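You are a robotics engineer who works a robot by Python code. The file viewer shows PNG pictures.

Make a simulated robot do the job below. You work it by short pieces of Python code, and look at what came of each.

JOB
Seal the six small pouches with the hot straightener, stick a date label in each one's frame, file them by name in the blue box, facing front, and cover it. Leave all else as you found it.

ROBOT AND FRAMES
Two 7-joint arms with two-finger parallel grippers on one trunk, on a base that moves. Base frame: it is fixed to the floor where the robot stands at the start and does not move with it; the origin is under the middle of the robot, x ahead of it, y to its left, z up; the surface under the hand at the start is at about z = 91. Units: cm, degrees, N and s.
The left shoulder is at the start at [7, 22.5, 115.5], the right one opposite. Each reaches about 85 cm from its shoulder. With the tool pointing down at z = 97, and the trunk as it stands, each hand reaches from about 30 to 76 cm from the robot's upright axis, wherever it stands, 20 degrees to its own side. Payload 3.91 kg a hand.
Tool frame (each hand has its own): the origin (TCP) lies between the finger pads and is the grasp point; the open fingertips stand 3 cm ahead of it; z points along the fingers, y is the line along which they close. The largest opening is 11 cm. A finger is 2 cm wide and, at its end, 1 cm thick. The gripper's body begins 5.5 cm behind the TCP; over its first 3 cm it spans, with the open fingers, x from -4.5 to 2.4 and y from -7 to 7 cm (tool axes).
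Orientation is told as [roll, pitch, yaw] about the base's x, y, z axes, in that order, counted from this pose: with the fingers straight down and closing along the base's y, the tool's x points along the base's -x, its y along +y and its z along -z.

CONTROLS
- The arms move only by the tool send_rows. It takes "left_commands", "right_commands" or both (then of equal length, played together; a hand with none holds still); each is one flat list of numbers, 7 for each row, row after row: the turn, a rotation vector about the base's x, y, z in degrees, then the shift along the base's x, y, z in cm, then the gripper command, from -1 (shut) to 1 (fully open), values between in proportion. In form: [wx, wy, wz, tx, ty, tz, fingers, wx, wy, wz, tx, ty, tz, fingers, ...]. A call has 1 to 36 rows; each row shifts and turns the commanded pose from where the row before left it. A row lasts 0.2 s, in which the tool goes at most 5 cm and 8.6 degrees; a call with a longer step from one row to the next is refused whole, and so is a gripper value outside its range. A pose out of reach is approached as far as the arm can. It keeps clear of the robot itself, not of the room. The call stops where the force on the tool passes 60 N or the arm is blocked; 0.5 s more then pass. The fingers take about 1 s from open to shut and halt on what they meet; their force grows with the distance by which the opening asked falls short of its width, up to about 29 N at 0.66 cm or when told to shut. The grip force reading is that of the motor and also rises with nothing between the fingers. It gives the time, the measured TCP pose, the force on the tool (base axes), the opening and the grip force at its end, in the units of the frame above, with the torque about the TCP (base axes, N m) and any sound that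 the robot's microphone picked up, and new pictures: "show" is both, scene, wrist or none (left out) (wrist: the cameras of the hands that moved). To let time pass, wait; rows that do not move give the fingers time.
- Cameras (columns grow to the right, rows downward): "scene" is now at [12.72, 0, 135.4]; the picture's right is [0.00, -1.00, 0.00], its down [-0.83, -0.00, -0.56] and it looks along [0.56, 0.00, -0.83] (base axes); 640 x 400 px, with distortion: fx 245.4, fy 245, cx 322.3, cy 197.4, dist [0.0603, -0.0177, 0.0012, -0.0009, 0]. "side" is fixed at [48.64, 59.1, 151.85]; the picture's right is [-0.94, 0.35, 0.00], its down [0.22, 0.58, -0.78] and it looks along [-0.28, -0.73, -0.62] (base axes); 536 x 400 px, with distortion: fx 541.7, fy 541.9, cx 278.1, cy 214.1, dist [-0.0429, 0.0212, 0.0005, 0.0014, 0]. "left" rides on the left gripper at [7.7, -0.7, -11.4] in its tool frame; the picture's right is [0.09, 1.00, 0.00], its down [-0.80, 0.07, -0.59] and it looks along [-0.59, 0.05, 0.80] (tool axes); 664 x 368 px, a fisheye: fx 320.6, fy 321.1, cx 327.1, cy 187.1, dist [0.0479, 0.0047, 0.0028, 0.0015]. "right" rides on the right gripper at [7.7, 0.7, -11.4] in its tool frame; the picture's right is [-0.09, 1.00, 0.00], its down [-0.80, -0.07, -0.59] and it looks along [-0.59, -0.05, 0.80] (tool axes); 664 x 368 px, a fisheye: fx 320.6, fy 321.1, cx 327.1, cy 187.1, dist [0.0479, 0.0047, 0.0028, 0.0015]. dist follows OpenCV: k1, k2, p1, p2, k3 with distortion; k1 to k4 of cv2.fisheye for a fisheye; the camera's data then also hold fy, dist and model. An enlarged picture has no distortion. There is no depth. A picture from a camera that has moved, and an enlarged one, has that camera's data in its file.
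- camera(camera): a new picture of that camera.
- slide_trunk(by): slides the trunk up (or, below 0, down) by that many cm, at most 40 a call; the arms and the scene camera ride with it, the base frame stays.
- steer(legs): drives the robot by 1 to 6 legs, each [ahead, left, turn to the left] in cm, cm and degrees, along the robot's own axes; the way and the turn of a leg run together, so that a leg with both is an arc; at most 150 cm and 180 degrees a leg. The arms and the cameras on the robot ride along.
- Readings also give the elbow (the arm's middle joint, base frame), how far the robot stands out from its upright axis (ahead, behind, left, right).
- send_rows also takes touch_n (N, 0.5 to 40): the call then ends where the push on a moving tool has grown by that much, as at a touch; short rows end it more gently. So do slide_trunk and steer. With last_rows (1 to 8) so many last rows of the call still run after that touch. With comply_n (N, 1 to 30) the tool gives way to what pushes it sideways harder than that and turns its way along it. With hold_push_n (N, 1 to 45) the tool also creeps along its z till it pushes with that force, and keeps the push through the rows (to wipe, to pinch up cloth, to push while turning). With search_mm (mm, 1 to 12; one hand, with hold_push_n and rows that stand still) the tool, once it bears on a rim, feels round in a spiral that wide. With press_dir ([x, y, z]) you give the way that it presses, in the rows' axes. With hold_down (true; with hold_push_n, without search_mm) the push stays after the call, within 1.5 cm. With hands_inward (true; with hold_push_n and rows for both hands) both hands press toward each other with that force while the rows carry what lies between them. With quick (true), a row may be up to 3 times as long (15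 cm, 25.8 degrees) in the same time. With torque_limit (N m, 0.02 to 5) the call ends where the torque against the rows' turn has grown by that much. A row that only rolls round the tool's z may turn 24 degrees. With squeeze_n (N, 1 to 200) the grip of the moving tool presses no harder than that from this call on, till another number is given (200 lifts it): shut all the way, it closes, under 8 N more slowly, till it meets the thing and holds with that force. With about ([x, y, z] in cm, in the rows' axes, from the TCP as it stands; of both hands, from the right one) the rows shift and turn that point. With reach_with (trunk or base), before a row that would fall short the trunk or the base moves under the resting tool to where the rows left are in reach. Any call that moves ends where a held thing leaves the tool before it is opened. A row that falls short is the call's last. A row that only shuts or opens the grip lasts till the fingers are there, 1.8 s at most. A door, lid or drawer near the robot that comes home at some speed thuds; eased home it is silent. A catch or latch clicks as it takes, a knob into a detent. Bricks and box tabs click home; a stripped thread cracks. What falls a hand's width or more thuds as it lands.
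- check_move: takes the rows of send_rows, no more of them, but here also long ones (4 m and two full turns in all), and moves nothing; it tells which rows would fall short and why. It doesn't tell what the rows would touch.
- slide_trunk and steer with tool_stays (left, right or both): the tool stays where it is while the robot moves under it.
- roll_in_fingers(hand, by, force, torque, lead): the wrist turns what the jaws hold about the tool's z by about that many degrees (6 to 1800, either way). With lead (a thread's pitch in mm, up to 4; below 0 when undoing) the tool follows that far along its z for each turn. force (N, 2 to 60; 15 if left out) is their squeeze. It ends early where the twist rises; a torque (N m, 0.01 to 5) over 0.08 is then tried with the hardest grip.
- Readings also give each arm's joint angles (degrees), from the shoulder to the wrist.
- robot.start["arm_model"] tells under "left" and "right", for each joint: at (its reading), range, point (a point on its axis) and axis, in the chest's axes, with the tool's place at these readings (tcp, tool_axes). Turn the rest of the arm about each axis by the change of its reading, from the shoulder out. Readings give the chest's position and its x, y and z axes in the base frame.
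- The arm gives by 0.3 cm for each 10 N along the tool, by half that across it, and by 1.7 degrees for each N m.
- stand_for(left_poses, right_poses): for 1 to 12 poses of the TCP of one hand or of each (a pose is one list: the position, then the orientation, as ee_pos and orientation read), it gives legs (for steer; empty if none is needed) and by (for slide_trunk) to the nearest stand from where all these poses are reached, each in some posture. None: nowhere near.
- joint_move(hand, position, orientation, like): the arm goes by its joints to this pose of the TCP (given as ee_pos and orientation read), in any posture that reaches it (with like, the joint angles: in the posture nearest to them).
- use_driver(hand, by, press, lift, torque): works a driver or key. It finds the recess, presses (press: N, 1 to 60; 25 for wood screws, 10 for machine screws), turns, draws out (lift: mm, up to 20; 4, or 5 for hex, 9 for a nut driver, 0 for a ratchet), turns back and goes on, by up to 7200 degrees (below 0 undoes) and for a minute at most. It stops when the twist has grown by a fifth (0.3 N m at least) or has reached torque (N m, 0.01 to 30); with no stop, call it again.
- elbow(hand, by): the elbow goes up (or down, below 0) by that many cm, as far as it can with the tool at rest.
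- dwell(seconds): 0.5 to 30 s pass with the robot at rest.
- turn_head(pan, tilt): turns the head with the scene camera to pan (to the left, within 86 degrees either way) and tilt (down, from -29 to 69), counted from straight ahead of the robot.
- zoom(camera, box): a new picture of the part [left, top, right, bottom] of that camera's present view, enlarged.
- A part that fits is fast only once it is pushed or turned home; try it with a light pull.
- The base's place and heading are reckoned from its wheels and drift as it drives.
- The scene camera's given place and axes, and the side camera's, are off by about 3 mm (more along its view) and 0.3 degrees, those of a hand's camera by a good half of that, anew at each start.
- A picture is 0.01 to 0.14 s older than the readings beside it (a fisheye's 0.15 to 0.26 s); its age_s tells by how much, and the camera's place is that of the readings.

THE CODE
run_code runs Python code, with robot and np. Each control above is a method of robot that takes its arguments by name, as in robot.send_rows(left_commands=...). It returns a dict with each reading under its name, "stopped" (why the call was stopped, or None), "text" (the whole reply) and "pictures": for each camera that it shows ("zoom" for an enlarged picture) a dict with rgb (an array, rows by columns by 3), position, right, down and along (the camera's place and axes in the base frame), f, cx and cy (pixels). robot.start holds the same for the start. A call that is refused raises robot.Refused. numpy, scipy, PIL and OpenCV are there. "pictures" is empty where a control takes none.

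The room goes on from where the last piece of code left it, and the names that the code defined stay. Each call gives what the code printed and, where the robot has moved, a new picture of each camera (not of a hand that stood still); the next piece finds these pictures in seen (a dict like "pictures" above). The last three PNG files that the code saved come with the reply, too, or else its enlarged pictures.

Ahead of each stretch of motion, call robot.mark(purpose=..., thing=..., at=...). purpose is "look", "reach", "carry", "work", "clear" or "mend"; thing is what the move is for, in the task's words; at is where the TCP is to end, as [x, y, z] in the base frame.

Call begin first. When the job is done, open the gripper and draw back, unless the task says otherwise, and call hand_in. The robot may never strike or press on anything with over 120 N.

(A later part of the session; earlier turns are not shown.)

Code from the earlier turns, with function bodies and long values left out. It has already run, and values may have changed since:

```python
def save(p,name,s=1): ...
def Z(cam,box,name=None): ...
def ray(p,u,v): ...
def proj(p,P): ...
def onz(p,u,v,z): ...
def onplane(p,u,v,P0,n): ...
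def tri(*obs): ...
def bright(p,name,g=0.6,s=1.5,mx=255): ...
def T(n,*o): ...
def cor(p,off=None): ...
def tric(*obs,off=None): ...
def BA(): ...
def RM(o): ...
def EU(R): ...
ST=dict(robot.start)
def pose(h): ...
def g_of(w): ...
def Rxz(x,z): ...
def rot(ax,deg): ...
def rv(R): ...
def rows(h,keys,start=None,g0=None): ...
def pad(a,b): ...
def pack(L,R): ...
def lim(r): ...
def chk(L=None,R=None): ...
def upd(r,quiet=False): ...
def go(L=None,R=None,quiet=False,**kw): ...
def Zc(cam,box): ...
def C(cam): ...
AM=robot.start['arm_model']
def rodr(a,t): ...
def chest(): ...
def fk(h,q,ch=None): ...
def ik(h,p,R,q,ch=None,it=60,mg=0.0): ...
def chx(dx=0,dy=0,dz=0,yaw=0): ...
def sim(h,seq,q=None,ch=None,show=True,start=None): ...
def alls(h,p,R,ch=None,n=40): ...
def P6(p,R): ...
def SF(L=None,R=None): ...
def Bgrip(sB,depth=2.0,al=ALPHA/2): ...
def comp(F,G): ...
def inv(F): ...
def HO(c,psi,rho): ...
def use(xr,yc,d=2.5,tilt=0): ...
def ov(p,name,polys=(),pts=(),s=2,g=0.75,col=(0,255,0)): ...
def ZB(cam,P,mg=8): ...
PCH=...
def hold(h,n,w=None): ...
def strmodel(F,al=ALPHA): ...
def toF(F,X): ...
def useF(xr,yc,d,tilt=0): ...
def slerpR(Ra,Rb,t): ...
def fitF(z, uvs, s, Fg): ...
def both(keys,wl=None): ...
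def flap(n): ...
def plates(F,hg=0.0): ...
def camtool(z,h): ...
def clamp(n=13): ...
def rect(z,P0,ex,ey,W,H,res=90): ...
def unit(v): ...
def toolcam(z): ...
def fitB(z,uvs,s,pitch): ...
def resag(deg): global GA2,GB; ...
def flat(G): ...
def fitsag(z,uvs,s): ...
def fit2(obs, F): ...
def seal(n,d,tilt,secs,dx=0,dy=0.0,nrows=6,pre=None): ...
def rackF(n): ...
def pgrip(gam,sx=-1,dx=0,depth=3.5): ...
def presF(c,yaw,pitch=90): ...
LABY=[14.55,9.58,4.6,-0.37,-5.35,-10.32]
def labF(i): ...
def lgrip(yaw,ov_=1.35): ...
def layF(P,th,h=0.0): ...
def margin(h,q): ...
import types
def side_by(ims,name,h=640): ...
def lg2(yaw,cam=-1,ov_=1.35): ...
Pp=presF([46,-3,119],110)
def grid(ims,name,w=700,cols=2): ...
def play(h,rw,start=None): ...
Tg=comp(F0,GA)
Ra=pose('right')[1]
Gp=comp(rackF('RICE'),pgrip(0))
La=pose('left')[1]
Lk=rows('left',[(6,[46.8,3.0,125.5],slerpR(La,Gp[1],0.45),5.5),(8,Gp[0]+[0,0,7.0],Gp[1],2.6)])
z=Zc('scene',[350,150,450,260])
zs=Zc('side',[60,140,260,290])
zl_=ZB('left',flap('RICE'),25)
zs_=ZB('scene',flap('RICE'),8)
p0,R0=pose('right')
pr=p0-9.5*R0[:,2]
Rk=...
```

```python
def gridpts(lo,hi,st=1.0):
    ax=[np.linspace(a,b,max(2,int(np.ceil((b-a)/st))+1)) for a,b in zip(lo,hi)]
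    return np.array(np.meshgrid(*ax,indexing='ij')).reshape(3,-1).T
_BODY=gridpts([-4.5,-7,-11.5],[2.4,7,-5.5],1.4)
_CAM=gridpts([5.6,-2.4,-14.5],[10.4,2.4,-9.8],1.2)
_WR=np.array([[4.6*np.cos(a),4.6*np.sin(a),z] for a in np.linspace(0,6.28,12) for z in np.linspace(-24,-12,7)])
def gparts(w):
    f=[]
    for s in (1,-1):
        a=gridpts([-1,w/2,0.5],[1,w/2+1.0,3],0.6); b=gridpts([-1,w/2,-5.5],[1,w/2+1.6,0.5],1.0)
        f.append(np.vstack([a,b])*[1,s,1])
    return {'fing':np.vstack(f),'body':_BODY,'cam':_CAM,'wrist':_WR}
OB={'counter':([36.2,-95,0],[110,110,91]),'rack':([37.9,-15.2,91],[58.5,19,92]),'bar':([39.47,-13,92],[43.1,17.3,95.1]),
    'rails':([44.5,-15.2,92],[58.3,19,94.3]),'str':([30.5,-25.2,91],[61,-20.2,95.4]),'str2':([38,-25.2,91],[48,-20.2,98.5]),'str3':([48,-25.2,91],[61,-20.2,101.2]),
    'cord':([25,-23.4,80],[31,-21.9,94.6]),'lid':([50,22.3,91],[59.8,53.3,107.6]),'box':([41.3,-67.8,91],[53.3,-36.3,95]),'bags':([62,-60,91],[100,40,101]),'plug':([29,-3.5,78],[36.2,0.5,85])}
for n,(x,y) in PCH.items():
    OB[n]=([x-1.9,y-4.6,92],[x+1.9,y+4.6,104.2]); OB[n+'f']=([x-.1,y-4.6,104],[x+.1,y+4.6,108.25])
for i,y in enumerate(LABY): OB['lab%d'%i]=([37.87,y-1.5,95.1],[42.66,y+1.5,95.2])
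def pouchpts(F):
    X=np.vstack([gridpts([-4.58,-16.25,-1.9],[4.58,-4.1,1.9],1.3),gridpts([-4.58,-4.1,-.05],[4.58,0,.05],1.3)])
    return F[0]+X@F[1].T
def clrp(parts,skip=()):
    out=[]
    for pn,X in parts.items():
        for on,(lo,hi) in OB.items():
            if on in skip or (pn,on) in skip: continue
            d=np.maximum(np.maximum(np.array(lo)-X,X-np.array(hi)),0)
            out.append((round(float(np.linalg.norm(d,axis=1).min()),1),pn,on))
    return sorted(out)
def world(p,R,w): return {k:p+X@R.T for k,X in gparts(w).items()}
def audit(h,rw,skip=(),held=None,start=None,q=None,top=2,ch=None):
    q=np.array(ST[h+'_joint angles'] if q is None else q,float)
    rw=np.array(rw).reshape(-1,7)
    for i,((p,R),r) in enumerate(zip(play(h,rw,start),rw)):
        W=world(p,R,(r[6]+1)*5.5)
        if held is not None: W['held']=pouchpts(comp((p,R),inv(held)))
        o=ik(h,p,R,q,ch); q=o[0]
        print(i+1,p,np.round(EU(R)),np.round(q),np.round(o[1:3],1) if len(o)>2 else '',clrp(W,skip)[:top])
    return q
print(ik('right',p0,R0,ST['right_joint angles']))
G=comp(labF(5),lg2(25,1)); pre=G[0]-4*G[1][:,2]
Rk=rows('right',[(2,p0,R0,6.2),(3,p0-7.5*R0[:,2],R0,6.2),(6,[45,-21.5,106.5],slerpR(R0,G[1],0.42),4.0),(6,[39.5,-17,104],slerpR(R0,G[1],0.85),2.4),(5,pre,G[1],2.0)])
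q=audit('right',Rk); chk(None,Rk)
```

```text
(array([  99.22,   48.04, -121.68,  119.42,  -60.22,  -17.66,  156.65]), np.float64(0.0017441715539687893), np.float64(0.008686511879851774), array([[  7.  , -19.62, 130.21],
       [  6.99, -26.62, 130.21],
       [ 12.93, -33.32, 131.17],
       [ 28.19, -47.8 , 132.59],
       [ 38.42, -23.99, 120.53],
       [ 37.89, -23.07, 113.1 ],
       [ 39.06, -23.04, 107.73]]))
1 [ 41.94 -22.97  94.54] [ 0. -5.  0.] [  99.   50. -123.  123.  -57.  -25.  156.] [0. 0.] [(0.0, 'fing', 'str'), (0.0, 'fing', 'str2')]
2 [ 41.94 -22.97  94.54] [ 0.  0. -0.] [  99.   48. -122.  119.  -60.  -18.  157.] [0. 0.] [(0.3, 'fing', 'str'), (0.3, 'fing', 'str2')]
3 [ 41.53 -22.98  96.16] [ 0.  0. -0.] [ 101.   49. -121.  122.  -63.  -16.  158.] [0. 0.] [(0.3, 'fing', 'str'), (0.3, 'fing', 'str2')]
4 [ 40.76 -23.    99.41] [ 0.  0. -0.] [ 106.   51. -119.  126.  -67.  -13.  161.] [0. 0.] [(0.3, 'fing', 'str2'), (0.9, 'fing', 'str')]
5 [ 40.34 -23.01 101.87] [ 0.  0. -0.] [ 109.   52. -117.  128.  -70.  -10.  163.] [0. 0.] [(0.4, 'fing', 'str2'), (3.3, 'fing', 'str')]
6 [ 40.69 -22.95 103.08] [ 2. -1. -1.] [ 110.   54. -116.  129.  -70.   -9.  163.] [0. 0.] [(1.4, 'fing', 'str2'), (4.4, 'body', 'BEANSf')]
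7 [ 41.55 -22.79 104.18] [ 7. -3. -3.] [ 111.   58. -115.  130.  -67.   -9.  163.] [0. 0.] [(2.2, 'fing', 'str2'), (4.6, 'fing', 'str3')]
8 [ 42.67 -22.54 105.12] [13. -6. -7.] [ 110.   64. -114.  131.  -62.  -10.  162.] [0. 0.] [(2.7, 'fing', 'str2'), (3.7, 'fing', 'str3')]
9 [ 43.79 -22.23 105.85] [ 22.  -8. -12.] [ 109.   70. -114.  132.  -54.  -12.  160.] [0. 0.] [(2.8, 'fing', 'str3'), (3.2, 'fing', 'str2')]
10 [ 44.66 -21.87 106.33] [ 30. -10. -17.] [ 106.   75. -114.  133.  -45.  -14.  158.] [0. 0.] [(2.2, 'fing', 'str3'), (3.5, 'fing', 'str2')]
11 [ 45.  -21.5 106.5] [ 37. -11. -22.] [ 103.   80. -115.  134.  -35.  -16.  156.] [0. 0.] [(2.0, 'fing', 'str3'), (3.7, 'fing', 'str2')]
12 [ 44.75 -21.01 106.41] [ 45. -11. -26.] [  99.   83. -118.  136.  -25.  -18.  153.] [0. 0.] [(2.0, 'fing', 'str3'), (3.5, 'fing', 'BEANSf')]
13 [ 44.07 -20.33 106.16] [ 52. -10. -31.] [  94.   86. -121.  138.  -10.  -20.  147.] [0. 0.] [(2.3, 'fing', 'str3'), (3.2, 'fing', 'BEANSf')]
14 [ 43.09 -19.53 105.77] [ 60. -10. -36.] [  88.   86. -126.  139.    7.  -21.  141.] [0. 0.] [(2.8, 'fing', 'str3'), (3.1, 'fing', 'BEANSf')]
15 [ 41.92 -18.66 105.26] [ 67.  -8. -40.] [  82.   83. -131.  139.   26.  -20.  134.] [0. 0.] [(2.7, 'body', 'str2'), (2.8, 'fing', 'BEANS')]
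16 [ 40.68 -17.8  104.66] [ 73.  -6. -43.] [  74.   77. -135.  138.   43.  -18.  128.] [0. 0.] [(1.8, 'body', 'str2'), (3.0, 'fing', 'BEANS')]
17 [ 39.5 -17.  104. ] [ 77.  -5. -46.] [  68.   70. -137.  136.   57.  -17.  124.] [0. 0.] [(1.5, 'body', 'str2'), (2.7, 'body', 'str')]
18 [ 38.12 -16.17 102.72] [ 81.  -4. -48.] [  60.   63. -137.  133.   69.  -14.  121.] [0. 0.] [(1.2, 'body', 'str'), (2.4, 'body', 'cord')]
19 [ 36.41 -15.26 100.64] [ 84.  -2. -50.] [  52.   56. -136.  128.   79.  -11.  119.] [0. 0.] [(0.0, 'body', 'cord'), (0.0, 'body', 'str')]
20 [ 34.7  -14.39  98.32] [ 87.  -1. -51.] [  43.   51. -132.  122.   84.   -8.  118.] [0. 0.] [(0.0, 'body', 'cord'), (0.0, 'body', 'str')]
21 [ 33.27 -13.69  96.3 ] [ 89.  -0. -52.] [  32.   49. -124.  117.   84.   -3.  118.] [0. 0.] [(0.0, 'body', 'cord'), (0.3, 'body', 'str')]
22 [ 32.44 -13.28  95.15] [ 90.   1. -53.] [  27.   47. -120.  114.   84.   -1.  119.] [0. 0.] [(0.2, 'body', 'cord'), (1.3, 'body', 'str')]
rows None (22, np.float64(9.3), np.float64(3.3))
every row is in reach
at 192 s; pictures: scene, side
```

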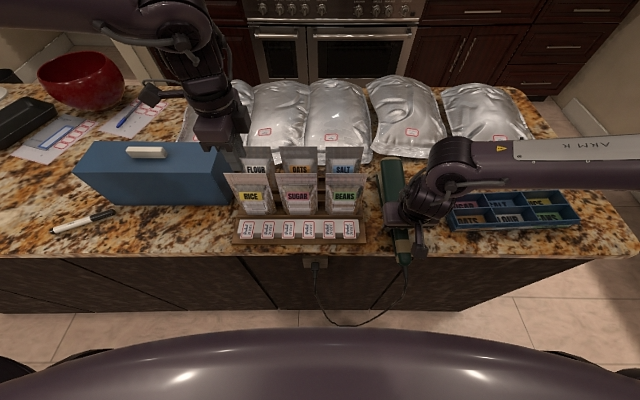

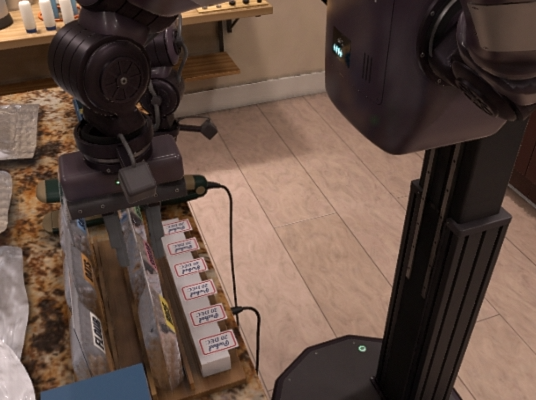

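```python
import dis
used={}
for k,v in list(globals().items()):
    if isinstance(v,types.FunctionType) and v.__globals__ is globals():
        def walk(co):
            for ins in dis.get_instructions(co):
                if ins.opname=='LOAD_GLOBAL' and ins.argval in globals() and not callable(globals()[ins.argval]) and not isinstance(globals()[ins.argval],types.ModuleType):
                    used.setdefault(ins.argval,set()).add(k)
            for c_ in co.co_consts:
                if isinstance(c_,types.CodeType): walk(c_)
        walk(v.__code__)
print({k:sorted(v) for k,v in used.items()})
R0=np.diag([-1.,1,-1])
print(P6(*pose('right')),ST['right_orientation'])
print(P6(*comp(labF(5),lg2(25,1))))
```

```text
{'robot': ['C', 'SF', 'Z', 'Zc', 'chk', 'f', 'go', 'seal'], 'OFF': ['BA', 'cor'], 'CAMS': ['BA'], 'OBS': ['BA'], 'SAMEZ': ['BA'], 'KNOWN': ['BA'], 'R0': ['EU', 'RM'], 'ST': ['audit', 'chest', 'clamp', 'pose', 'sim', 'upd'], 'GR': ['go', 'hold', 'rows'], 'MD': ['alls', 'fk', 'ik', 'margin'], 'TOP': ['flap', 'rackF', 'useF'], 'GB': ['both', 'fitsag', 'resag', 'seal'], 'GA2': ['both', 'resag'], 'PCH': ['flap', 'rackF', 'seal'], 'MOUNT': ['toolcam'], 'RP0': ['presF', 'rackF'], 'FRC': ['layF', 'presF'], 'LABY': ['labF'], '_BODY': ['gparts'], '_CAM': ['gparts'], '_WR': ['gparts'], 'OB': ['clrp']}
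[41.94, -22.97, 94.54, 0.2, -12.299999999999999, 0.5] [0.2, -12.3, 0.5]
[36.06845837714935, -11.587854785222099, 95.15, 90.0, 1.2722218725854067e-14, -65.0]
at 192 s; pictures: none, as the robot has not moved
```

```python
def swivel(h,p,R,ch=None,n=60):
    rng=np.random.default_rng(1); rg=np.array(AM[h]['range']); S=[]
    for _ in range(n):
        o=ik(h,p,R,rng.uniform(rg[:,0],rg[:,1]),ch,it=80)
        if o[1]<0.05 and o[2]<0.3:
            m=np.minimum(o[0]-rg[:,0],rg[:,1]-o[0]); S.append((m.min(),int(m.argmin())+1,o[0],o[3][3]))
    return sorted(S,key=lambda s:-s[0])
for i in (5,4,3,0):
    for yaw in (0,10,20,25,30):
        Gx=comp(labF(i),lg2(yaw,1))
        c1=clrp(world(*Gx,2.0),skip=['lab%d'%i,('fing','bar'),('fing','rack')])[:1]; c2=clrp(world(Gx[0]-3*Gx[1][:,2],Gx[1],2.0),skip=['lab%d'%i,('fing','bar'),('fing','rack')])[:1]
        S=swivel('right',*Gx,n=25)
        print(i,yaw,c1,c2,[(round(s[0]),s[1],np.round(s[2]),np.round(s[3])) for s in S[:1]])
for yaw in (0,10,25):
    Gx=comp(layF(Pp,20,0),lg2(yaw,1)); S=swivel('right',*Gx,n=30)
    print('lay',yaw,[(round(s[0]),s[1],np.round(s[2]),np.round(s[3])) for s in S[:2]])
```

```text
5 0 [(1.6, 'fing', 'counter')] [(2.2, 'fing', 'counter')] [(33, 4, array([-32.,  12., -47., 111.,  47.,  18.,  87.]), array([ -8., -32., 104.]))]
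5 10 [(1.6, 'fing', 'counter')] [(2.2, 'fing', 'counter')] [(29, 4, array([-34.,  21., -43., 115.,  37.,  16.,  91.]), array([ -8., -36., 106.]))]
5 20 [(1.6, 'fing', 'counter')] [(1.7, 'body', 'cord')] [(27, 4, array([-33.,  30., -40., 117.,  29.,  15.,  96.]), array([ -6., -40., 107.]))]
5 25 [(0.4, 'wrist', 'cord')] [(0.2, 'body', 'cord')] [(26, 4, array([-32.,  34., -39., 118.,  25.,  15.,  99.]), array([ -5., -42., 108.]))]
5 30 [(0.0, 'body', 'str')] [(0.0, 'body', 'cord')] [(26, 4, array([-31.,  38., -37., 118.,  22.,  16., 103.]), array([ -4., -44., 109.]))]
4 0 [(1.6, 'fing', 'counter')] [(2.2, 'fing', 'counter')] [(28, 2, array([-30.,   5., -50., 105.,  48.,  21.,  83.]), array([ -7., -28., 104.]))]
4 10 [(1.6, 'fing', 'counter')] [(2.2, 'fing', 'counter')] [(34, 4, array([-31.,  13., -47., 110.,  38.,  17.,  85.]), array([ -7., -32., 104.]))]
4 20 [(1.6, 'fing', 'counter')] [(2.2, 'fing', 'counter')] [(30, 4, array([-30.,  22., -45., 114.,  29.,  14.,  90.]), array([ -6., -37., 105.]))]
4 25 [(1.6, 'fing', 'counter')] [(2.1, 'fing', 'lab5')] [(29, 4, array([-29.,  26., -44., 115.,  25.,  14.,  93.]), array([ -5., -39., 105.]))]
4 30 [(1.6, 'fing', 'counter')] [(1.9, 'fing', 'lab5')] [(28, 4, array([-28.,  30., -42., 116.,  21.,  13.,  96.]), array([ -4., -41., 106.]))]
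3 0 [(1.6, 'fing', 'counter')] [(2.2, 'fing', 'counter')] [(20, 2, array([-29.,  -3., -53.,  98.,  48.,  23.,  79.]), array([ -6., -23., 103.]))]
3 10 [(1.6, 'fing', 'counter')] [(2.2, 'fing', 'counter')] [(29, 2, array([-29.,   6., -52., 105.,  39.,  18.,  81.]), array([ -6., -28., 103.]))]
3 20 [(1.6, 'fing', 'counter')] [(2.2, 'fing', 'counter')] [(35, 4, array([-27.,  15., -50., 109.,  31.,  14.,  85.]), array([ -5., -33., 103.]))]
3 25 [(1.6, 'fing', 'counter')] [(2.1, 'fing', 'lab4')] [(33, 4, array([-26.,  19., -48., 111.,  26.,  13.,  87.]), array([ -5., -35., 104.]))]
3 30 [(1.6, 'fing', 'counter')] [(1.9, 'fing', 'lab4')] [(32, 4, array([-25.,  23., -47., 112.,  21.,  12.,  90.]), array([ -4., -37., 104.]))]
0 0 [(1.6, 'fing', 'counter')] [(2.2, 'fing', 'counter')] []
0 10 [(1.6, 'fing', 'counter')] [(2.2, 'fing', 'counter')] [(6, 2, array([-21., -17., -60.,  78.,  47.,  25.,  78.]), array([ -2., -16., 103.]))]
0 20 [(1.6, 'fing', 'counter')] [(2.2, 'fing', 'counter')] [(15, 2, array([-19.,  -8., -60.,  87.,  37.,  17.,  77.]), array([ -2., -21., 102.]))]
0 25 [(1.6, 'fing', 'counter')] [(2.1, 'fing', 'lab1')] [(19, 2, array([-18.,  -4., -60.,  90.,  32.,  14.,  78.]), array([ -1., -23., 102.]))]
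0 30 [(1.6, 'fing', 'counter')] [(1.9, 'fing', 'lab1')] [(23, 2, array([-17.,  -0., -59.,  93.,  27.,  11.,  80.]), array([ -1., -25., 101.]))]
lay 0 [(3, 4, array([  78.,   32., -104.,  141.,   73.,  -88.,  112.]), array([ 33., -41., 124.])), (1, 4, array([ 65.,  37., -91., 143.,  50., -85., 122.]), array([ 30., -43., 120.]))]
lay 10 [(1, 4, array([  29.,   18.,  -25.,  143.,  -78.,  -68., -167.]), array([ 22., -35., 106.])), (1, 4, array([  7.,  -8., -49., 143.,  72., -71.,  29.]), array([ 12., -21., 101.]))]
lay 25 [(0, 4, array([  88.,   65.,  -89.,  144.,  -20.,  -31., -162.]), array([ 21., -53., 130.])), (0, 4, array([ -41.,  130.,   36.,  144.,    4.,  -30., -150.]), array([ 21., -49., 144.]))]
at 192 s; pictures: none, as the robot has not moved
```

```python
def best(h,p,R,seeds,ch=None):
    rg=np.array(AM[h]['range']); B=(-99,0,None,None)
    for s in seeds:
        o=ik(h,p,R,np.array(s,float),ch,it=60)
        if o[1]<0.05 and o[2]<0.3:
            m=np.minimum(o[0]-rg[:,0],rg[:,1]-o[0])
            if m.min()>B[0]: B=(round(m.min()),int(m.argmin())+1,np.round(o[0]),np.round(o[3][3]))
    return B
sR=[[20,20,-50,125,40,-50,90],[50,35,-80,125,50,-50,110],[70,50,-100,120,40,-40,130],[30,45,-50,125,0,-40,120],[10,10,-50,120,40,-50,60]]
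sL=[[30,30,-20,120,0,-40,0],[60,50,-60,120,0,-30,30],[90,50,-100,120,30,-40,60],[20,20,0,120,-20,-40,-20],[110,60,-110,120,0,0,60]]
for c_ in ([50,0,119],[52,4,119],[54,0,119],[54,6,119],[50,8,119]):
    for yw in (100,110,120):
        Px=presF(c_,yw)
        bl=best('left',*comp(Px,pgrip(0)),sL)
        print(c_,yw,'L',bl[:3],'R10',best('right',*comp(layF(Px,20,0),lg2(10,1)),sR)[:3],'R25',best('right',*comp(layF(Px,20,0),lg2(25,1)),sR)[:3])
```

```text
[50, 0, 119] 100 L (20, 7, array([ 30.,  69., -40., 110., -19.,  45., 152.])) R10 (11, 4, array([ 51.,  26., -77., 133.,  51., -81., 110.])) R25 (7, 2, array([ -0., -16., -19., 136., -33., -69., 111.]))
[50, 0, 119] 110 L (14, 7, array([ 25.,  78., -44., 120.,  -2.,  33., 158.])) R10 (9, 4, array([ 24.,  16., -31., 135., -42., -69., 156.])) R25 (0, 5, array([ 18.,  -9.,  -4., 130., -84., -55., 159.]))
[50, 0, 119] 120 L (14, 7, array([ 22.,  84., -48., 129.,  10.,  19., 158.])) R10 (0, 2, array([ 12., -23.,  -2., 131., -82., -69., 142.])) R25 (3, 5, array([ 25.,   7.,  -6., 126., -81., -36., 165.]))
[52, 4, 119] 100 L (21, 7, array([ 33.,  70., -40., 103., -22.,  52., 151.])) R10 (20, 4, array([ 52.,  17., -76., 124.,  50., -81., 109.])) R25 (16, 7, array([ 29.,  15., -36., 128., -36., -62., 156.]))
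[52, 4, 119] 110 L (12, 7, array([ 27.,  80., -44., 114.,  -1.,  40., 160.])) R10 (16, 2, array([ 13.,  -7., -44., 127.,  34., -69.,  71.])) R25 (4, 2, array([ 14., -19.,  -8., 124., -70., -64., 138.]))
[52, 4, 119] 120 L (10, 7, array([ 24.,  87., -49., 124.,  11.,  26., 162.])) R10 (4, 2, array([  8., -19., -17., 126., -42., -70., 112.])) R25 (5, 5, array([ 26.,  -3.,  -9., 118., -79., -44., 156.]))
[54, 0, 119] 100 L (25, 7, array([ 36.,  61., -39., 100., -31.,  45., 147.])) R10 (19, 4, array([ 24.,  -0., -52., 125.,  64., -69.,  61.])) R25 (7, 2, array([  8., -16., -13., 128., -43., -67., 119.]))
[54, 0, 119] 110 L (17, 7, array([ 28.,  69., -40., 112., -13.,  34., 155.])) R10 (16, 4, array([ 27.,  15., -29., 128., -42., -65., 154.])) R25 (6, 5, array([ 22.,  -7.,  -4., 122., -78., -53., 153.]))
[54, 0, 119] 120 L (14, 7, array([ 24.,  75., -43., 122.,   0.,  20., 158.])) R10 (2, 2, array([ 16., -21.,  -1., 123., -73., -67., 134.])) R25 (5, 5, array([ 29.,   5.,  -6., 117., -79., -35., 159.]))
[54, 6, 119] 100 L (25, 7, array([ 36.,  67., -40.,  96., -29.,  55., 147.])) R10 (25, 4, array([ 49.,  13., -71., 119.,  42., -78., 112.])) R25 (20, 7, array([ 32.,  13., -39., 122., -30., -62., 152.]))
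[54, 6, 119] 110 L (13, 7, array([ 28.,  77., -42., 109.,  -5.,  43., 159.])) R10 (22, 4, array([ 21.,  -1., -44., 122.,  17., -69.,  95.])) R25 (5, 2, array([ 15., -18., -12., 119., -58., -63., 129.]))
[54, 6, 119] 120 L (9, 7, array([ 25.,  85., -47., 119.,   9.,  29., 163.])) R10 (9, 7, array([ 38.,  17., -38., 120., -46., -55., 163.])) R25 (8, 5, array([ 27.,  -7.,  -9., 113., -76., -47., 150.]))
[50, 8, 119] 100 L (16, 7, array([ 30.,  79., -43., 104., -11.,  58., 156.])) R10 (23, 4, array([ 63.,  14., -85., 121.,  41., -86., 129.])) R25 (17, 4, array([ 32.,  14., -49., 127., -17., -67., 146.]))
[50, 8, 119] 110 L (7, 7, array([ 29.,  89., -52., 115.,  10.,  46., 165.])) R10 (20, 4, array([ 28.,   3., -60., 124.,  45., -72.,  84.])) R25 (4, 7, array([ 36.,  17., -40., 125., -45., -53., 168.]))
[50, 8, 119] 120 L (10, 7, array([  91.,   96., -118.,  124.,   13.,   33.,  162.])) R10 (19, 4, array([ 29.,   8., -37., 125., -40., -64., 150.])) R25 (6, 5, array([ 21., -14., -11., 119., -78., -54., 149.]))
at 192 s; pictures: none, as the robot has not moved
```

```python
pr0,Rr0=pose('right')
Rk=rows('right',[(3,pr0,Rr0,6.2),(1,pr0,Rr0,6.2),(5,pr0-8.0*Rr0[:,2]+[1.0,0.2,0],Rr0,6.2)])
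Gp=comp(rackF('RICE'),pgrip(0)); Gp=(Gp[0]+[0.08,0,0],Gp[1])
Lk=rows('left',[(5,Gp[0],Gp[1],2.0),(2,Gp[0],Gp[1],0.0),(2,Gp[0],Gp[1],0.0)])
print(lim(Rk),lim(Lk))
robot.mark(purpose='reach',thing='RICE pouch',at=list(np.round(Gp[0],1)))
r=go(Lk,Rk)
z=Zc('scene',[350,150,450,260]); side_by([z['rgb']],'a.png',700)
zs_=ZB('scene',flap('RICE'),22); ov(zs_,'b.png',polys=[flap('RICE')],s=2)
```

```text
(9, np.float64(0.0), np.float64(2.2)) (9, np.float64(0.1), np.float64(1.9))
t 193.8 stopped: None
  left [47.34, 13.28, 107.6] [-0.4, 0.2, -90.3] F [0.5, 0.6, -0.2] M [-0.02, 0.03, -0.05] w 0.07 gf 29.6 q [126.3, 33.7, -128.7, 107.2, -65.6, 23.4, 68.2]
  right [41.33, -22.7, 102.13] [0.2, -12.2, 0.2] F [-0.5, 0.6, -0.2] M [-0.01, -0.01, 0.0] w 6.19 gf 0.1 q [110.1, 51.6, -115.2, 127.9, -71.5, -7.7, 163.7]
  > left joints allow a turn about the tool's z of: [240.0, -110.0]
  > right joints allow a turn about the tool's z of: [10.0, -340.0]
at 194 s; pictures: scene, right, left, side, a.png, b.png
```

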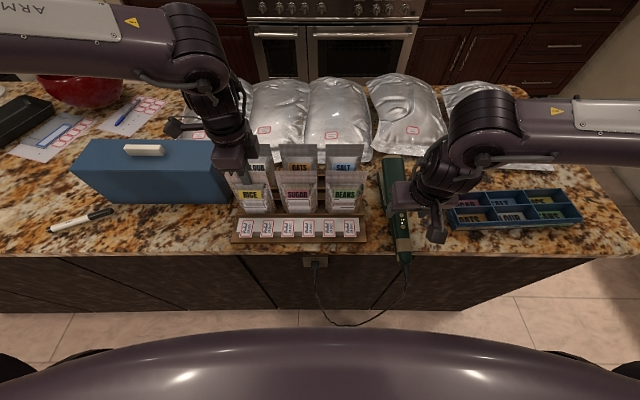

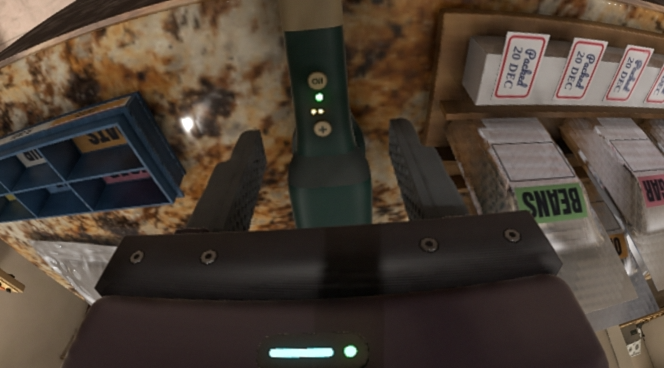

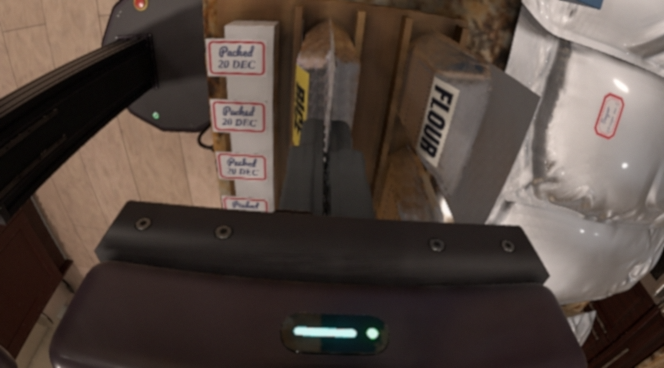

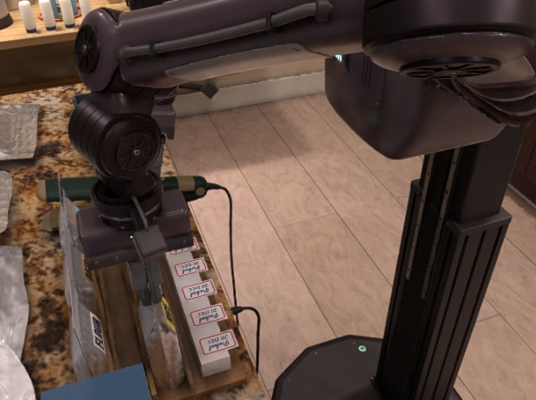

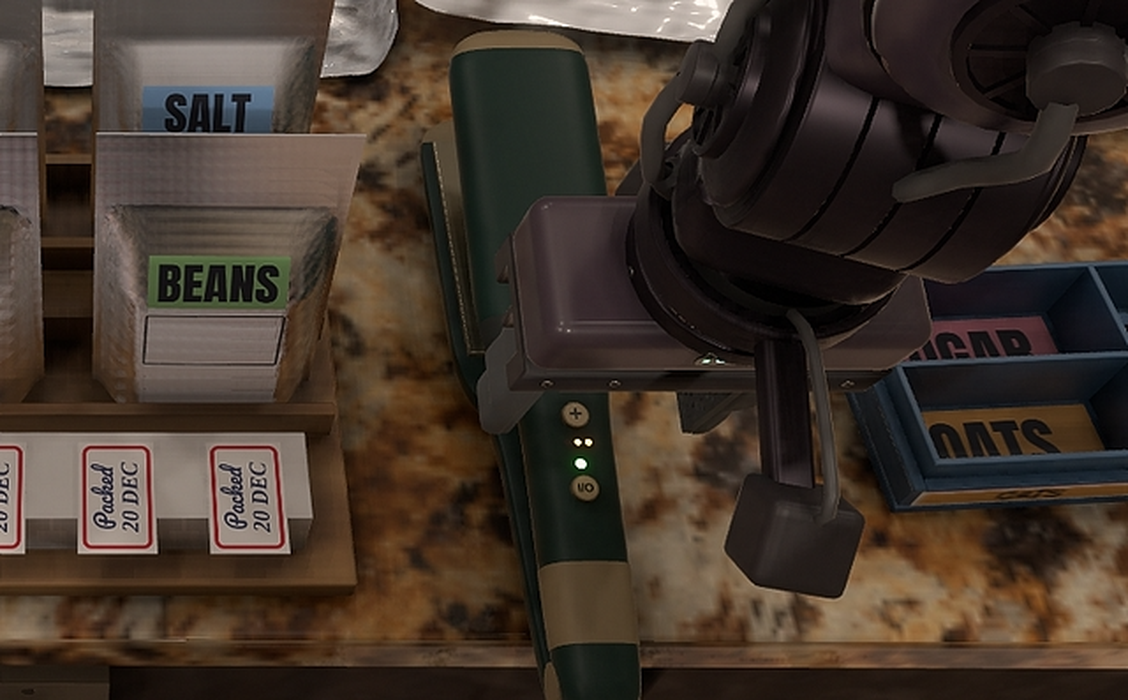

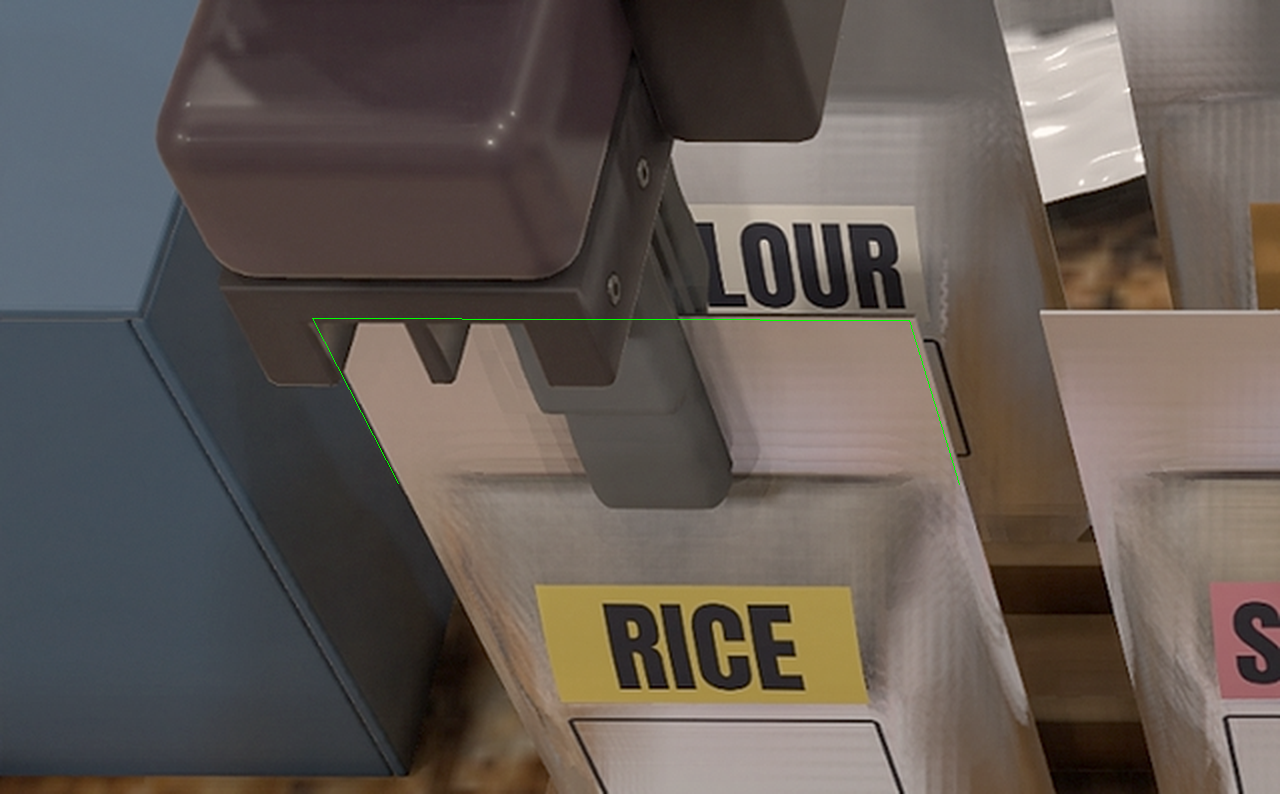

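```python
HP=toF(rackF('RICE'),pose('left')) if False else comp(inv((rackF('RICE')[0]+[0.1,0,0],rackF('RICE')[1])),pose('left'))
print(HP[0],np.round(rv(HP[1]@pgrip(0)[1].T),1))
Pp=presF([54,6,119],100); LP=comp(Pp,pgrip(0)); print(P6(*LP))
def lift_keys(G,LP,back=False):
    a=G[0]; b=LP[0]
    if not back:
        return [(4,a+[0,0,8.5],G[1],None),(6,a+(b-a)*[0.15,0.15,0]+[0,0,16.5],slerpR(G[1],LP[1],0.25),None),(7,[*(a+(b-a)*0.65)[:2],122.8],slerpR(G[1],LP[1],0.66),None),(8,b,LP[1],None)]
    return [(5,a+[0,0,12.5],G[1],None),(5,a+(b-a)*[0.1,0.15,0]+[0,0,19],slerpR(G[1],LP[1],0.2),None),(8,[*(a+(b-a)*0.65)[:2],123.5],slerpR(G[1],LP[1],0.66),None),(8,b,LP[1],None)]
Lk=rows('left',lift_keys(pose('left'),LP))
ql=audit('left',Lk,skip=['RICE','RICEf'],held=pgrip(0))
G5=comp(labF(5),lg2(10,1)); pre=G5[0]-3.5*G5[1][:,2]
pr0,Rr0=pose('right')
Rk=rows('right',[(9,[44.5,-20.5,108],slerpR(Rr0,G5[1],0.40),4.0),(8,[39.5,-13.0,104.5],slerpR(Rr0,G5[1],0.85),2.4),(8,pre,G5[1],2.0)])
q=audit('right',Rk); chk(Lk,Rk)
```

```text
[ 0.05 -0.65 -0.08] [-0.4 -0.3 -0.2]
[52.350342312164166, 15.355673653615977, 117.10000000000001, -89.99999999999997, 0.0, 9.999999999999995]
1 [ 47.34  13.28 109.15] [ -0.   0. -90.] [ 127.   33. -128.  106.  -67.   25.   67.] [0. 0.] [(0.0, 'held', 'rails'), (1.4, 'held', 'rack')]
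2 [ 47.34  13.28 111.5 ] [ -0.   0. -90.] [ 130.   33. -127.  106.  -69.   28.   66.] [0. 0.] [(1.4, 'held', 'rails'), (2.0, 'held', 'SUGAR')]
3 [ 47.34  13.28 114.02] [ -0.   0. -90.] [ 133.   33. -127.  105.  -71.   31.   65.] [0. 0.] [(2.0, 'held', 'SUGAR'), (2.0, 'held', 'SUGARf')]
4 [ 47.34  13.28 116.1 ] [ -0.   0. -90.] [ 135.   33. -126.  104.  -73.   34.   64.] [0. 0.] [(2.0, 'held', 'SUGAR'), (2.0, 'held', 'SUGARf')]
5 [ 47.37  13.29 117.85] [ -1.  -1. -89.] [ 137.   32. -126.  103.  -75.   37.   63.] [0. 0.] [(1.8, 'held', 'SUGAR'), (1.9, 'held', 'SUGARf')]
6 [ 47.45  13.33 119.65] [ -3.  -3. -87.] [ 137.   33. -125.  100.  -76.   41.   63.] [0. 0.] [(1.1, 'held', 'SUGAR'), (1.2, 'held', 'SUGARf')]
7 [ 47.58  13.38 121.35] [ -6.  -6. -83.] [ 138.   33. -125.   96.  -78.   46.   62.] [0. 0.] [(0.3, 'held', 'SUGARf'), (1.9, 'held', 'SUGAR')]
8 [ 47.73  13.44 122.77] [-11. -10. -78.] [ 138.   34. -125.   92.  -80.   52.   62.] [0. 0.] [(0.1, 'held', 'SUGARf'), (3.6, 'held', 'SUGAR')]
9 [ 47.91  13.52 123.74] [-15. -13. -73.] [ 137.   35. -125.   89.  -81.   56.   63.] [0. 0.] [(0.9, 'held', 'SUGARf'), (4.8, 'held', 'SUGAR')]
10 [ 48.09  13.59 124.1 ] [-20. -16. -68.] [ 135.   36. -124.   87.  -81.   60.   65.] [0. 0.] [(1.4, 'held', 'SUGARf'), (5.3, 'held', 'SUGAR')]
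11 [ 48.33  13.69 124.06] [-25. -18. -63.] [ 133.   38. -123.   85.  -81.   62.   68.] [0. 0.] [(1.8, 'held', 'SUGARf'), (5.4, 'held', 'SUGAR')]
12 [ 48.66  13.83 123.96] [-30. -20. -56.] [ 130.   40. -121.   84.  -80.   65.   72.] [0. 0.] [(2.2, 'held', 'SUGARf'), (5.5, 'held', 'SUGAR')]
13 [ 49.06  13.99 123.8 ] [-37. -21. -49.] [ 127.   44. -118.   83.  -78.   66.   77.] [0. 0.] [(2.8, 'held', 'SUGARf'), (5.7, 'held', 'SUGAR')]
14 [ 49.48  14.17 123.6 ] [-44. -22. -42.] [ 123.   47. -115.   82.  -76.   68.   83.] [0. 0.] [(3.3, 'held', 'SUGARf'), (6.2, 'held', 'SUGAR')]
15 [ 49.9   14.34 123.35] [-50. -22. -35.] [ 117.   51. -109.   82.  -73.   68.   90.] [0. 0.] [(3.9, 'held', 'SUGARf'), (6.9, 'held', 'SUGAR')]
16 [ 50.28  14.5  123.09] [-56. -21. -28.] [ 112.   55. -103.   83.  -69.   68.   97.] [0. 0.] [(4.5, 'held', 'SUGARf'), (7.8, 'held', 'OATSf')]
17 [ 50.6   14.63 122.8 ] [-62. -19. -22.] [105.  59. -97.  85. -64.  67. 105.] [0. 0.] [(5.1, 'held', 'SUGARf'), (8.0, 'held', 'OATSf')]
18 [ 50.87  14.74 122.36] [-67. -17. -16.] [ 98.  62. -91.  87. -59.  66. 113.] [0. 0.] [(5.6, 'held', 'SUGARf'), (8.2, 'held', 'OATSf')]
19 [ 51.15  14.86 121.66] [-72. -15. -11.] [ 90.  65. -84.  89. -51.  65. 121.] [0. 0.] [(5.9, 'held', 'SUGARf'), (8.1, 'held', 'BEANSf')]
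20 [ 51.43  14.97 120.81] [-76. -12.  -6.] [ 81.  68. -78.  91. -43.  64. 130.] [0. 0.] [(6.2, 'held', 'SUGARf'), (7.3, 'body', 'lid')]
21 [ 51.68  15.08 119.87] [-81.  -9.  -1.] [ 72.  70. -72.  94. -35.  62. 138.] [0. 0.] [(6.0, 'body', 'lid'), (6.5, 'held', 'SUGARf')]
22 [ 51.91  15.17 118.95] [-84.  -6.   3.] [ 64.  71. -67.  95. -27.  60. 145.] [0. 0.] [(4.8, 'body', 'lid'), (5.9, 'body', 'FLOURf')]
23 [ 52.1   15.25 118.12] [-87.  -4.   6.] [ 58.  72. -64.  97. -20.  59. 151.] [0. 0.] [(3.8, 'body', 'lid'), (5.0, 'body', 'FLOURf')]
24 [ 52.25  15.32 117.48] [-89.  -1.   9.] [ 53.  72. -62.  97. -15.  57. 155.] [0. 0.] [(3.0, 'body', 'lid'), (4.3, 'body', 'FLOURf')]
25 [ 52.35  15.36 117.1 ] [-90.   0.  10.] [ 50.  72. -61.  98. -11.  56. 158.] [0. 0.] [(2.5, 'body', 'lid'), (4.0, 'body', 'FLOURf')]
1 [ 41.56 -22.58 102.56] [  2. -13.  -2.] [ 110.   53. -115.  127.  -70.   -9.  164.] [0. 0.] [(0.8, 'fing', 'str2'), (3.4, 'body', 'BEANSf')]
2 [ 41.92 -22.42 103.23] [  5. -15.  -4.] [ 110.   55. -115.  128.  -68.   -9.  164.] [0. 0.] [(1.3, 'fing', 'str2'), (3.8, 'body', 'BEANSf')]
3 [ 42.36 -22.24 104.04] [  8. -17.  -7.] [ 110.   58. -114.  130.  -66.  -10.  165.] [0. 0.] [(1.9, 'fing', 'str2'), (3.7, 'fing', 'str3')]
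4 [ 42.85 -22.03 104.94] [ 12. -19. -11.] [ 111.   61. -113.  131.  -64.  -11.  166.] [0. 0.] [(2.6, 'fing', 'str2'), (3.6, 'fing', 'str3')]
5 [ 43.33 -21.79 105.84] [ 17. -20. -15.] [ 111.   64. -112.  132.  -61.  -13.  167.] [0. 0.] [(3.3, 'fing', 'str2'), (3.4, 'fing', 'str3')]
6 [ 43.78 -21.52 106.67] [ 22. -22. -19.] [ 110.   67. -112.  134.  -58.  -15.  168.] [0. 0.] [(3.3, 'fing', 'str3'), (3.9, 'fing', 'BEANS')]
7 [ 44.15 -21.21 107.36] [ 27. -23. -24.] [ 109.   70. -112.  135.  -54.  -17.  168.] [0. 0.] [(3.5, 'fing', 'str3'), (3.9, 'fing', 'BEANS')]
8 [ 44.41 -20.87 107.83] [ 33. -23. -29.] [ 108.   73. -112.  137.  -49.  -20.  168.] [0. 0.] [(3.4, 'fing', 'BEANSf'), (3.6, 'fing', 'str3')]
9 [ 44.5 -20.5 108. ] [ 38. -24. -34.] [ 106.   76. -113.  139.  -43.  -24.  168.] [0. 0.] [(3.1, 'fing', 'BEANSf'), (3.7, 'fing', 'str3')]
10 [ 44.36 -19.91 107.92] [ 43. -23. -39.] [ 103.   78. -114.  140.  -35.  -29.  165.] [0. 0.] [(2.6, 'fing', 'BEANSf'), (3.7, 'fing', 'str3')]
11 [ 43.99 -19.01 107.69] [ 50. -23. -45.] [  99.   80. -117.  142.  -23.  -34.  161.] [0. 0.] [(2.0, 'fing', 'BEANSf'), (3.5, 'fing', 'BEANS')]
12 [ 43.43 -17.89 107.34] [ 56. -21. -50.] [  93.   80. -121.  144.   -5.  -40.  151.] [0. 0.] [(1.6, 'fing', 'BEANSf'), (2.9, 'fing', 'BEANS')]
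13 [ 42.72 -16.68 106.89] [ 62. -19. -56.] [  85.   76. -126.  144.   20.  -43.  137.] [0. 0.] [(1.5, 'fing', 'BEANSf'), (2.2, 'fing', 'BEANS')]
14 [ 41.93 -15.47 106.35] [ 68. -17. -61.] [  75.   67. -130.  142.   48.  -43.  121.] [0. 0.] [(1.6, 'fing', 'BEANS'), (1.7, 'fing', 'BEANSf')]
15 [ 41.09 -14.39 105.76] [ 73. -14. -65.] [  66.   57. -131.  140.   70.  -41.  109.] [0. 0.] [(1.7, 'fing', 'BEANS'), (2.5, 'fing', 'BEANSf')]
16 [ 40.27 -13.53 105.14] [ 77. -11. -69.] [  59.   50. -130.  137.   83.  -37.  101.] [0. 0.] [(2.1, 'fing', 'BEANS'), (3.1, 'body', 'str2')]
17 [ 39.5 -13.  104.5] [ 79.  -9. -71.] [  46.   49. -120.  135.   84.  -31.   97.] [0. 0.] [(2.7, 'fing', 'BEANS'), (3.2, 'body', 'str2')]
18 [ 38.68 -12.69 103.65] [ 81.  -8. -73.] [  36.   48. -113.  133.   84.  -26.   96.] [0. 0.] [(2.9, 'body', 'str'), (3.3, 'fing', 'BEANS')]
19 [ 37.71 -12.42 102.45] [ 83.  -6. -74.] [  28.   46. -108.  131.   84.  -20.   96.] [0. 0.] [(1.6, 'body', 'str'), (3.1, 'body', 'cord')]
20 [ 36.66 -12.17 101.04] [ 85.  -5. -76.] [  22.   45. -105.  127.   84.  -15.   96.] [0. 0.] [(1.4, 'body', 'str'), (2.1, 'body', 'cord')]
21 [ 35.6  -11.96  99.54] [ 86.  -3. -77.] [  16.   43. -102.  124.   84.  -10.   98.] [0. 0.] [(2.0, 'body', 'str'), (2.0, 'fing', 'lab5')]
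22 [ 34.6  -11.78  98.07] [ 88.  -2. -78.] [  11.   41. -100.  120.   84.   -6.  100.] [0. 0.] [(0.8, 'fing', 'lab5'), (2.0, 'fing', 'bar')]
23 [ 33.73 -11.64  96.77] [ 89.  -1. -79.] [  8.  39. -98. 117.  84.  -3. 102.] [0. 0.] [(1.1, 'fing', 'lab5'), (2.6, 'fing', 'bar')]
24 [ 33.05 -11.52  95.75] [ 89.  -1. -80.] [  5.  38. -96. 114.  84.  -0. 104.] [0. 0.] [(1.7, 'fing', 'lab5'), (2.4, 'fing', 'rack')]
25 [ 32.64 -11.45  95.15] [ 90.  -0. -80.] [  3.  37. -95. 112.  84.   1. 105.] [0. 0.] [(2.2, 'fing', 'counter'), (2.3, 'fing', 'lab5')]
rows (25, np.float64(8.0), np.float64(2.5)) (25, np.float64(7.1), np.float64(1.9))
right hand would fall short: row 14, 15, 16, 17, 18, 19, 20, 21, 22, 23, 24, 25 (row 14: the arm would meet the robot's body; short by 1.5 cm and 7.0 degrees; another posture of the arm reaches the last pose; with reach_with the robot looks for a place from which the rows are in reach)
at 194 s; pictures: scene, side
```

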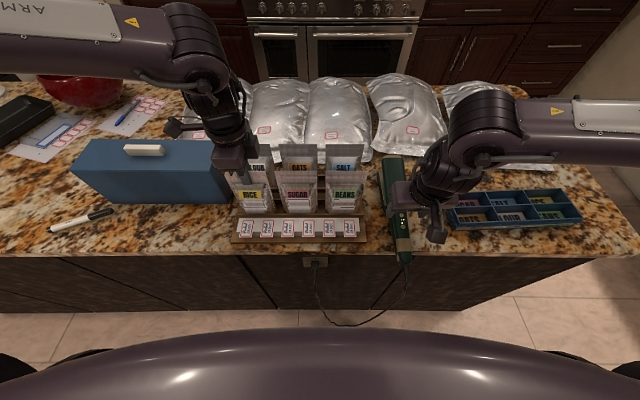

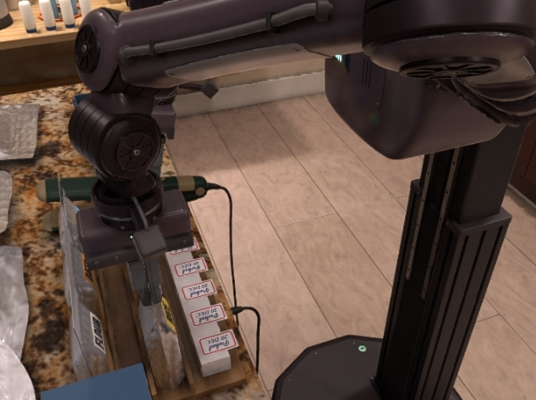

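```python
sP=[[-30,20,-45,110,35,15,90],[-10,10,-60,90,40,20,80],[0,30,-80,100,60,20,90],[-10,-5,-60,60,40,20,80]]
sD=[[126,34,-128,107,-65,23,68],[120,20,-110,60,-70,40,50],[100,30,-100,60,-60,30,50],[110,40,-130,60,-40,40,60]]
for dz in (0,5,9,13):
    ch=chx(0,0,dz); print('dz',dz)
    for i,yw in ((5,10),(3,15),(1,20),(0,25)):
        print('  lab',i,yw,best('right',*comp(labF(i),lg2(yw,1)),sP,ch))
    for c_,pw in (([54,6,119],100),([51,4,119],105)):
        Px=presF(c_,pw)
        print('  pres',c_,pw,'L',best('left',*comp(Px,pgrip(0)),sL,ch)[:3],'R10',best('right',*comp(layF(Px,20,0),lg2(10,1)),sR,ch)[:3],'R25',best('right',*comp(layF(Px,20,0),lg2(25,1)),sR,ch)[:3])
    print('  SALT',best('left',*comp(rackF('SALT'),pgrip(0)),sD,ch)[:3], best('left',comp(rackF('SALT'),pgrip(0))[0]+[0,0,17],comp(rackF('SALT'),pgrip(0))[1],sD,ch)[:3])
```

```text
dz 0
  lab 5 10 (29, 4, array([-28.,  26., -51., 115.,  47.,  13.,  94.]), array([ -5., -38., 105.]))
  lab 3 15 (37, 4, array([-22.,  15., -58., 107.,  44.,  13.,  86.]), array([ -3., -33., 102.]))
  lab 1 20 (26, 2, array([-17.,   3., -63.,  96.,  42.,  13.,  82.]), array([ -1., -26., 101.]))
  lab 0 25 (25, 2, array([ -2.,   2., -79.,  88.,  54.,   3.,  92.]), array([  7., -26., 100.]))
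  pres [54, 6, 119] 100 L (24, 7, array([ 36.,  67., -39.,  97., -29.,  55., 148.])) R10 (25, 4, array([ 49.,  13., -70., 119.,  41., -79., 112.])) R25 (20, 7, array([ 31.,  11., -37., 123., -32., -63., 152.]))
  pres [51, 4, 119] 105 L (13, 7, array([ 28.,  78., -42., 111.,  -7.,  46., 159.])) R10 (17, 4, array([ 35.,   9., -64., 127.,  58., -75.,  81.])) R25 (3, 2, array([  4., -20., -18., 129., -41., -70., 114.]))
  SALT (12, 2, array([ 114.,  -11., -127.,   60.,  -65.,   40.,   73.])) (3, 2, array([ 132.,  -20., -138.,   47.,  -75.,   70.,   59.]))
dz 5
  lab 5 10 (38, 5, array([-26.,  23., -50., 104.,  46.,  18.,  99.]), array([ -4., -37., 109.]))
  lab 3 15 (35, 2, array([-21.,  12., -56.,  97.,  43.,  18.,  92.]), array([ -3., -31., 107.]))
  lab 1 20 (27, 5, array([ -5.,   5., -76.,  83.,  57.,  10.,  99.]), array([  5., -27., 105.]))
  lab 0 25 (23, 2, array([ -2.,  -0., -77.,  77.,  53.,  10.,  99.]), array([  6., -24., 105.]))
  pres [54, 6, 119] 100 L (30, 7, array([ 35.,  65., -45.,  93., -27.,  56., 142.])) R10 (27, 4, array([ 46.,  15., -75., 117.,  46., -72., 112.])) R25 (22, 4, array([ 31.,  21., -48., 122., -14., -56., 146.]))
  pres [51, 4, 119] 105 L (20, 7, array([ 27.,  74., -47., 107.,  -7.,  47., 152.])) R10 (18, 4, array([ 10.,  -2., -53., 126.,  49., -59.,  66.])) R25 (16, 4, array([  7.,   3., -26., 128., -32., -56., 127.]))
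  SALT (12, 2, array([ 108.,  -11., -127.,   59.,  -63.,   35.,   73.])) (8, 2, array([ 127.,  -15., -130.,   54.,  -72.,   57.,   65.]))
dz 9
  lab 5 10 (39, 5, array([-25.,  19., -48.,  95.,  45.,  23., 103.]), array([ -4., -35., 112.]))
  lab 3 15 (32, 2, array([-20.,   9., -54.,  88.,  42.,  23.,  96.]), array([ -2., -30., 110.]))
  lab 1 20 (24, 2, array([ -5.,   1., -75.,  73.,  57.,  15., 104.]), array([  5., -25., 109.]))
  lab 0 25 (20, 2, array([ -3.,  -3., -76.,  67.,  53.,  15., 104.]), array([  6., -23., 109.]))
  pres [54, 6, 119] 100 L (35, 7, array([ 35.,  63., -49.,  89., -27.,  58., 137.])) R10 (29, 4, array([ 41.,  16., -77., 115.,  48., -65., 110.])) R25 (24, 4, array([ 28.,  23., -53., 120.,  -3., -51., 138.]))
  pres [51, 4, 119] 105 L (25, 7, array([ 26.,  71., -50., 103.,  -8.,  48., 147.])) R10 (20, 4, array([ 16.,  12., -59., 124.,  41., -57.,  89.])) R25 (18, 4, array([  8.,  15., -33., 126., -20., -49., 128.]))
  SALT (13, 2, array([  98.,  -10., -119.,   53.,  -70.,   24.,   65.])) (11, 2, array([ 122.,  -12., -126.,   56.,  -72.,   49.,   67.]))
dz 13
  lab 5 10 (38, 2, array([-23.,  15., -47.,  85.,  44.,  29., 106.]), array([ -3., -33., 115.]))
  lab 3 15 (29, 2, array([-19.,   6., -52.,  77.,  42.,  29., 100.]), array([ -1., -28., 114.]))
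  lab 1 20 (20, 2, array([ -5.,  -3., -72.,  60.,  57.,  21., 110.]), array([  5., -23., 113.]))
  lab 0 25 (14, 2, array([ -3.,  -9., -73.,  54.,  53.,  22., 109.]), array([  6., -20., 113.]))
  pres [54, 6, 119] 100 L (40, 7, array([ 36.,  60., -53.,  83., -27.,  59., 132.])) R10 (32, 4, array([ 32.,  15., -75., 112.,  48., -57., 106.])) R25 (27, 4, array([ 25.,  24., -56., 117.,   4., -45., 133.]))
  pres [51, 4, 119] 105 L (30, 7, array([ 26.,  67., -53.,  98.,  -9.,  50., 142.])) R10 (23, 4, array([ 12.,  15., -59., 121.,  37., -50.,  94.])) R25 (21, 4, array([  8.,  21., -39., 123., -11., -42., 126.]))
  SALT (12, 5, array([  90.,  -11., -114.,   46.,  -72.,   17.,   60.])) (12, 2, array([ 118.,  -11., -125.,   59.,  -69.,   44.,   70.]))
at 194 s; pictures: none, as the robot has not moved
```

```python
def sf(L=None,R=None,dz=0,dx=0,dy=0):
    kw={}
    if L: kw['left_poses']=[P6(p-np.array([dx,dy,dz]),R_) for p,R_ in L]
    if R: kw['right_poses']=[P6(p-np.array([dx,dy,dz]),R_) for p,R_ in R]
    r=robot.stand_for(**kw); return r.get('legs'),r.get('by')
YW={5:10,4:10,3:15,2:20,1:25,0:25}
for dz in (0,9):
    print('dz',dz)
    for i in range(6):
        for yw in (10,15,20,25):
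            Gx=comp(labF(i),lg2(yw,1))
            print((i,yw),sf(R=[Gx,(Gx[0]-3.5*Gx[1][:,2],Gx[1]),comp(layF(Pp,20,0),lg2(yw,1))],dz=dz),end=' ')
        print()
    for n in PCH:
        Gx=comp(rackF(n),pgrip(0)); print(n,sf(L=[Gx,(Gx[0]+[0,0,17],Gx[1]),LP],dz=dz),end=' ')
    print()
```

```text
dz 0
(0, 10) ([[0.0, 7.5, 0.0]], 0.0) (0, 15) ([], 0.0) (0, 20) ([], 0.0) (0, 25) ([], 0.0) 
(1, 10) ([], 0.0) (1, 15) ([], 0.0) (1, 20) ([], 0.0) (1, 25) ([], 0.0) 
(2, 10) ([], 0.0) (2, 15) ([], 0.0) (2, 20) ([], 0.0) (2, 25) ([], 0.0) 
(3, 10) ([], 0.0) (3, 15) ([], 0.0) (3, 20) ([], 0.0) (3, 25) ([], 0.0) 
(4, 10) ([], 0.0) (4, 15) ([], 0.0) (4, 20) ([], 0.0) (4, 25) ([], 0.0) 
(5, 10) ([], 0.0) (5, 15) ([], 0.0) (5, 20) ([], 0.0) (5, 25) ([], 0.0) 
BEANS ([], 0.0) SUGAR ([], 0.0) RICE ([], 0.0) SALT ([[7.5, 0.0, 0.0]], 0.0) OATS ([], 0.0) FLOUR ([], 0.0) 
dz 9
(0, 10) ([[7.5, 7.5, 0.0]], 0.0) (0, 15) ([], -10.0) (0, 20) ([], -10.0) (0, 25) ([], -10.0) 
(1, 10) ([], -10.0) (1, 15) ([], -10.0) (1, 20) ([], 0.0) (1, 25) ([], 0.0) 
(2, 10) ([], 0.0) (2, 15) ([], 0.0) (2, 20) ([], 0.0) (2, 25) ([], 0.0) 
(3, 10) ([], 0.0) (3, 15) ([], 0.0) (3, 20) ([], 0.0) (3, 25) ([], 0.0) 
(4, 10) ([], 0.0) (4, 15) ([], 0.0) (4, 20) ([], 0.0) (4, 25) ([], 0.0) 
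(5, 10) ([], 0.0) (5, 15) ([], 0.0) (5, 20) ([], 0.0) (5, 25) ([], 0.0) 
BEANS ([], 0.0) SUGAR ([], 0.0) RICE ([], 0.0) SALT ([[7.5, 0.0, 0.0]], 0.0) OATS ([], 0.0) FLOUR ([], 0.0)
at 194 s; pictures: scene, side
```

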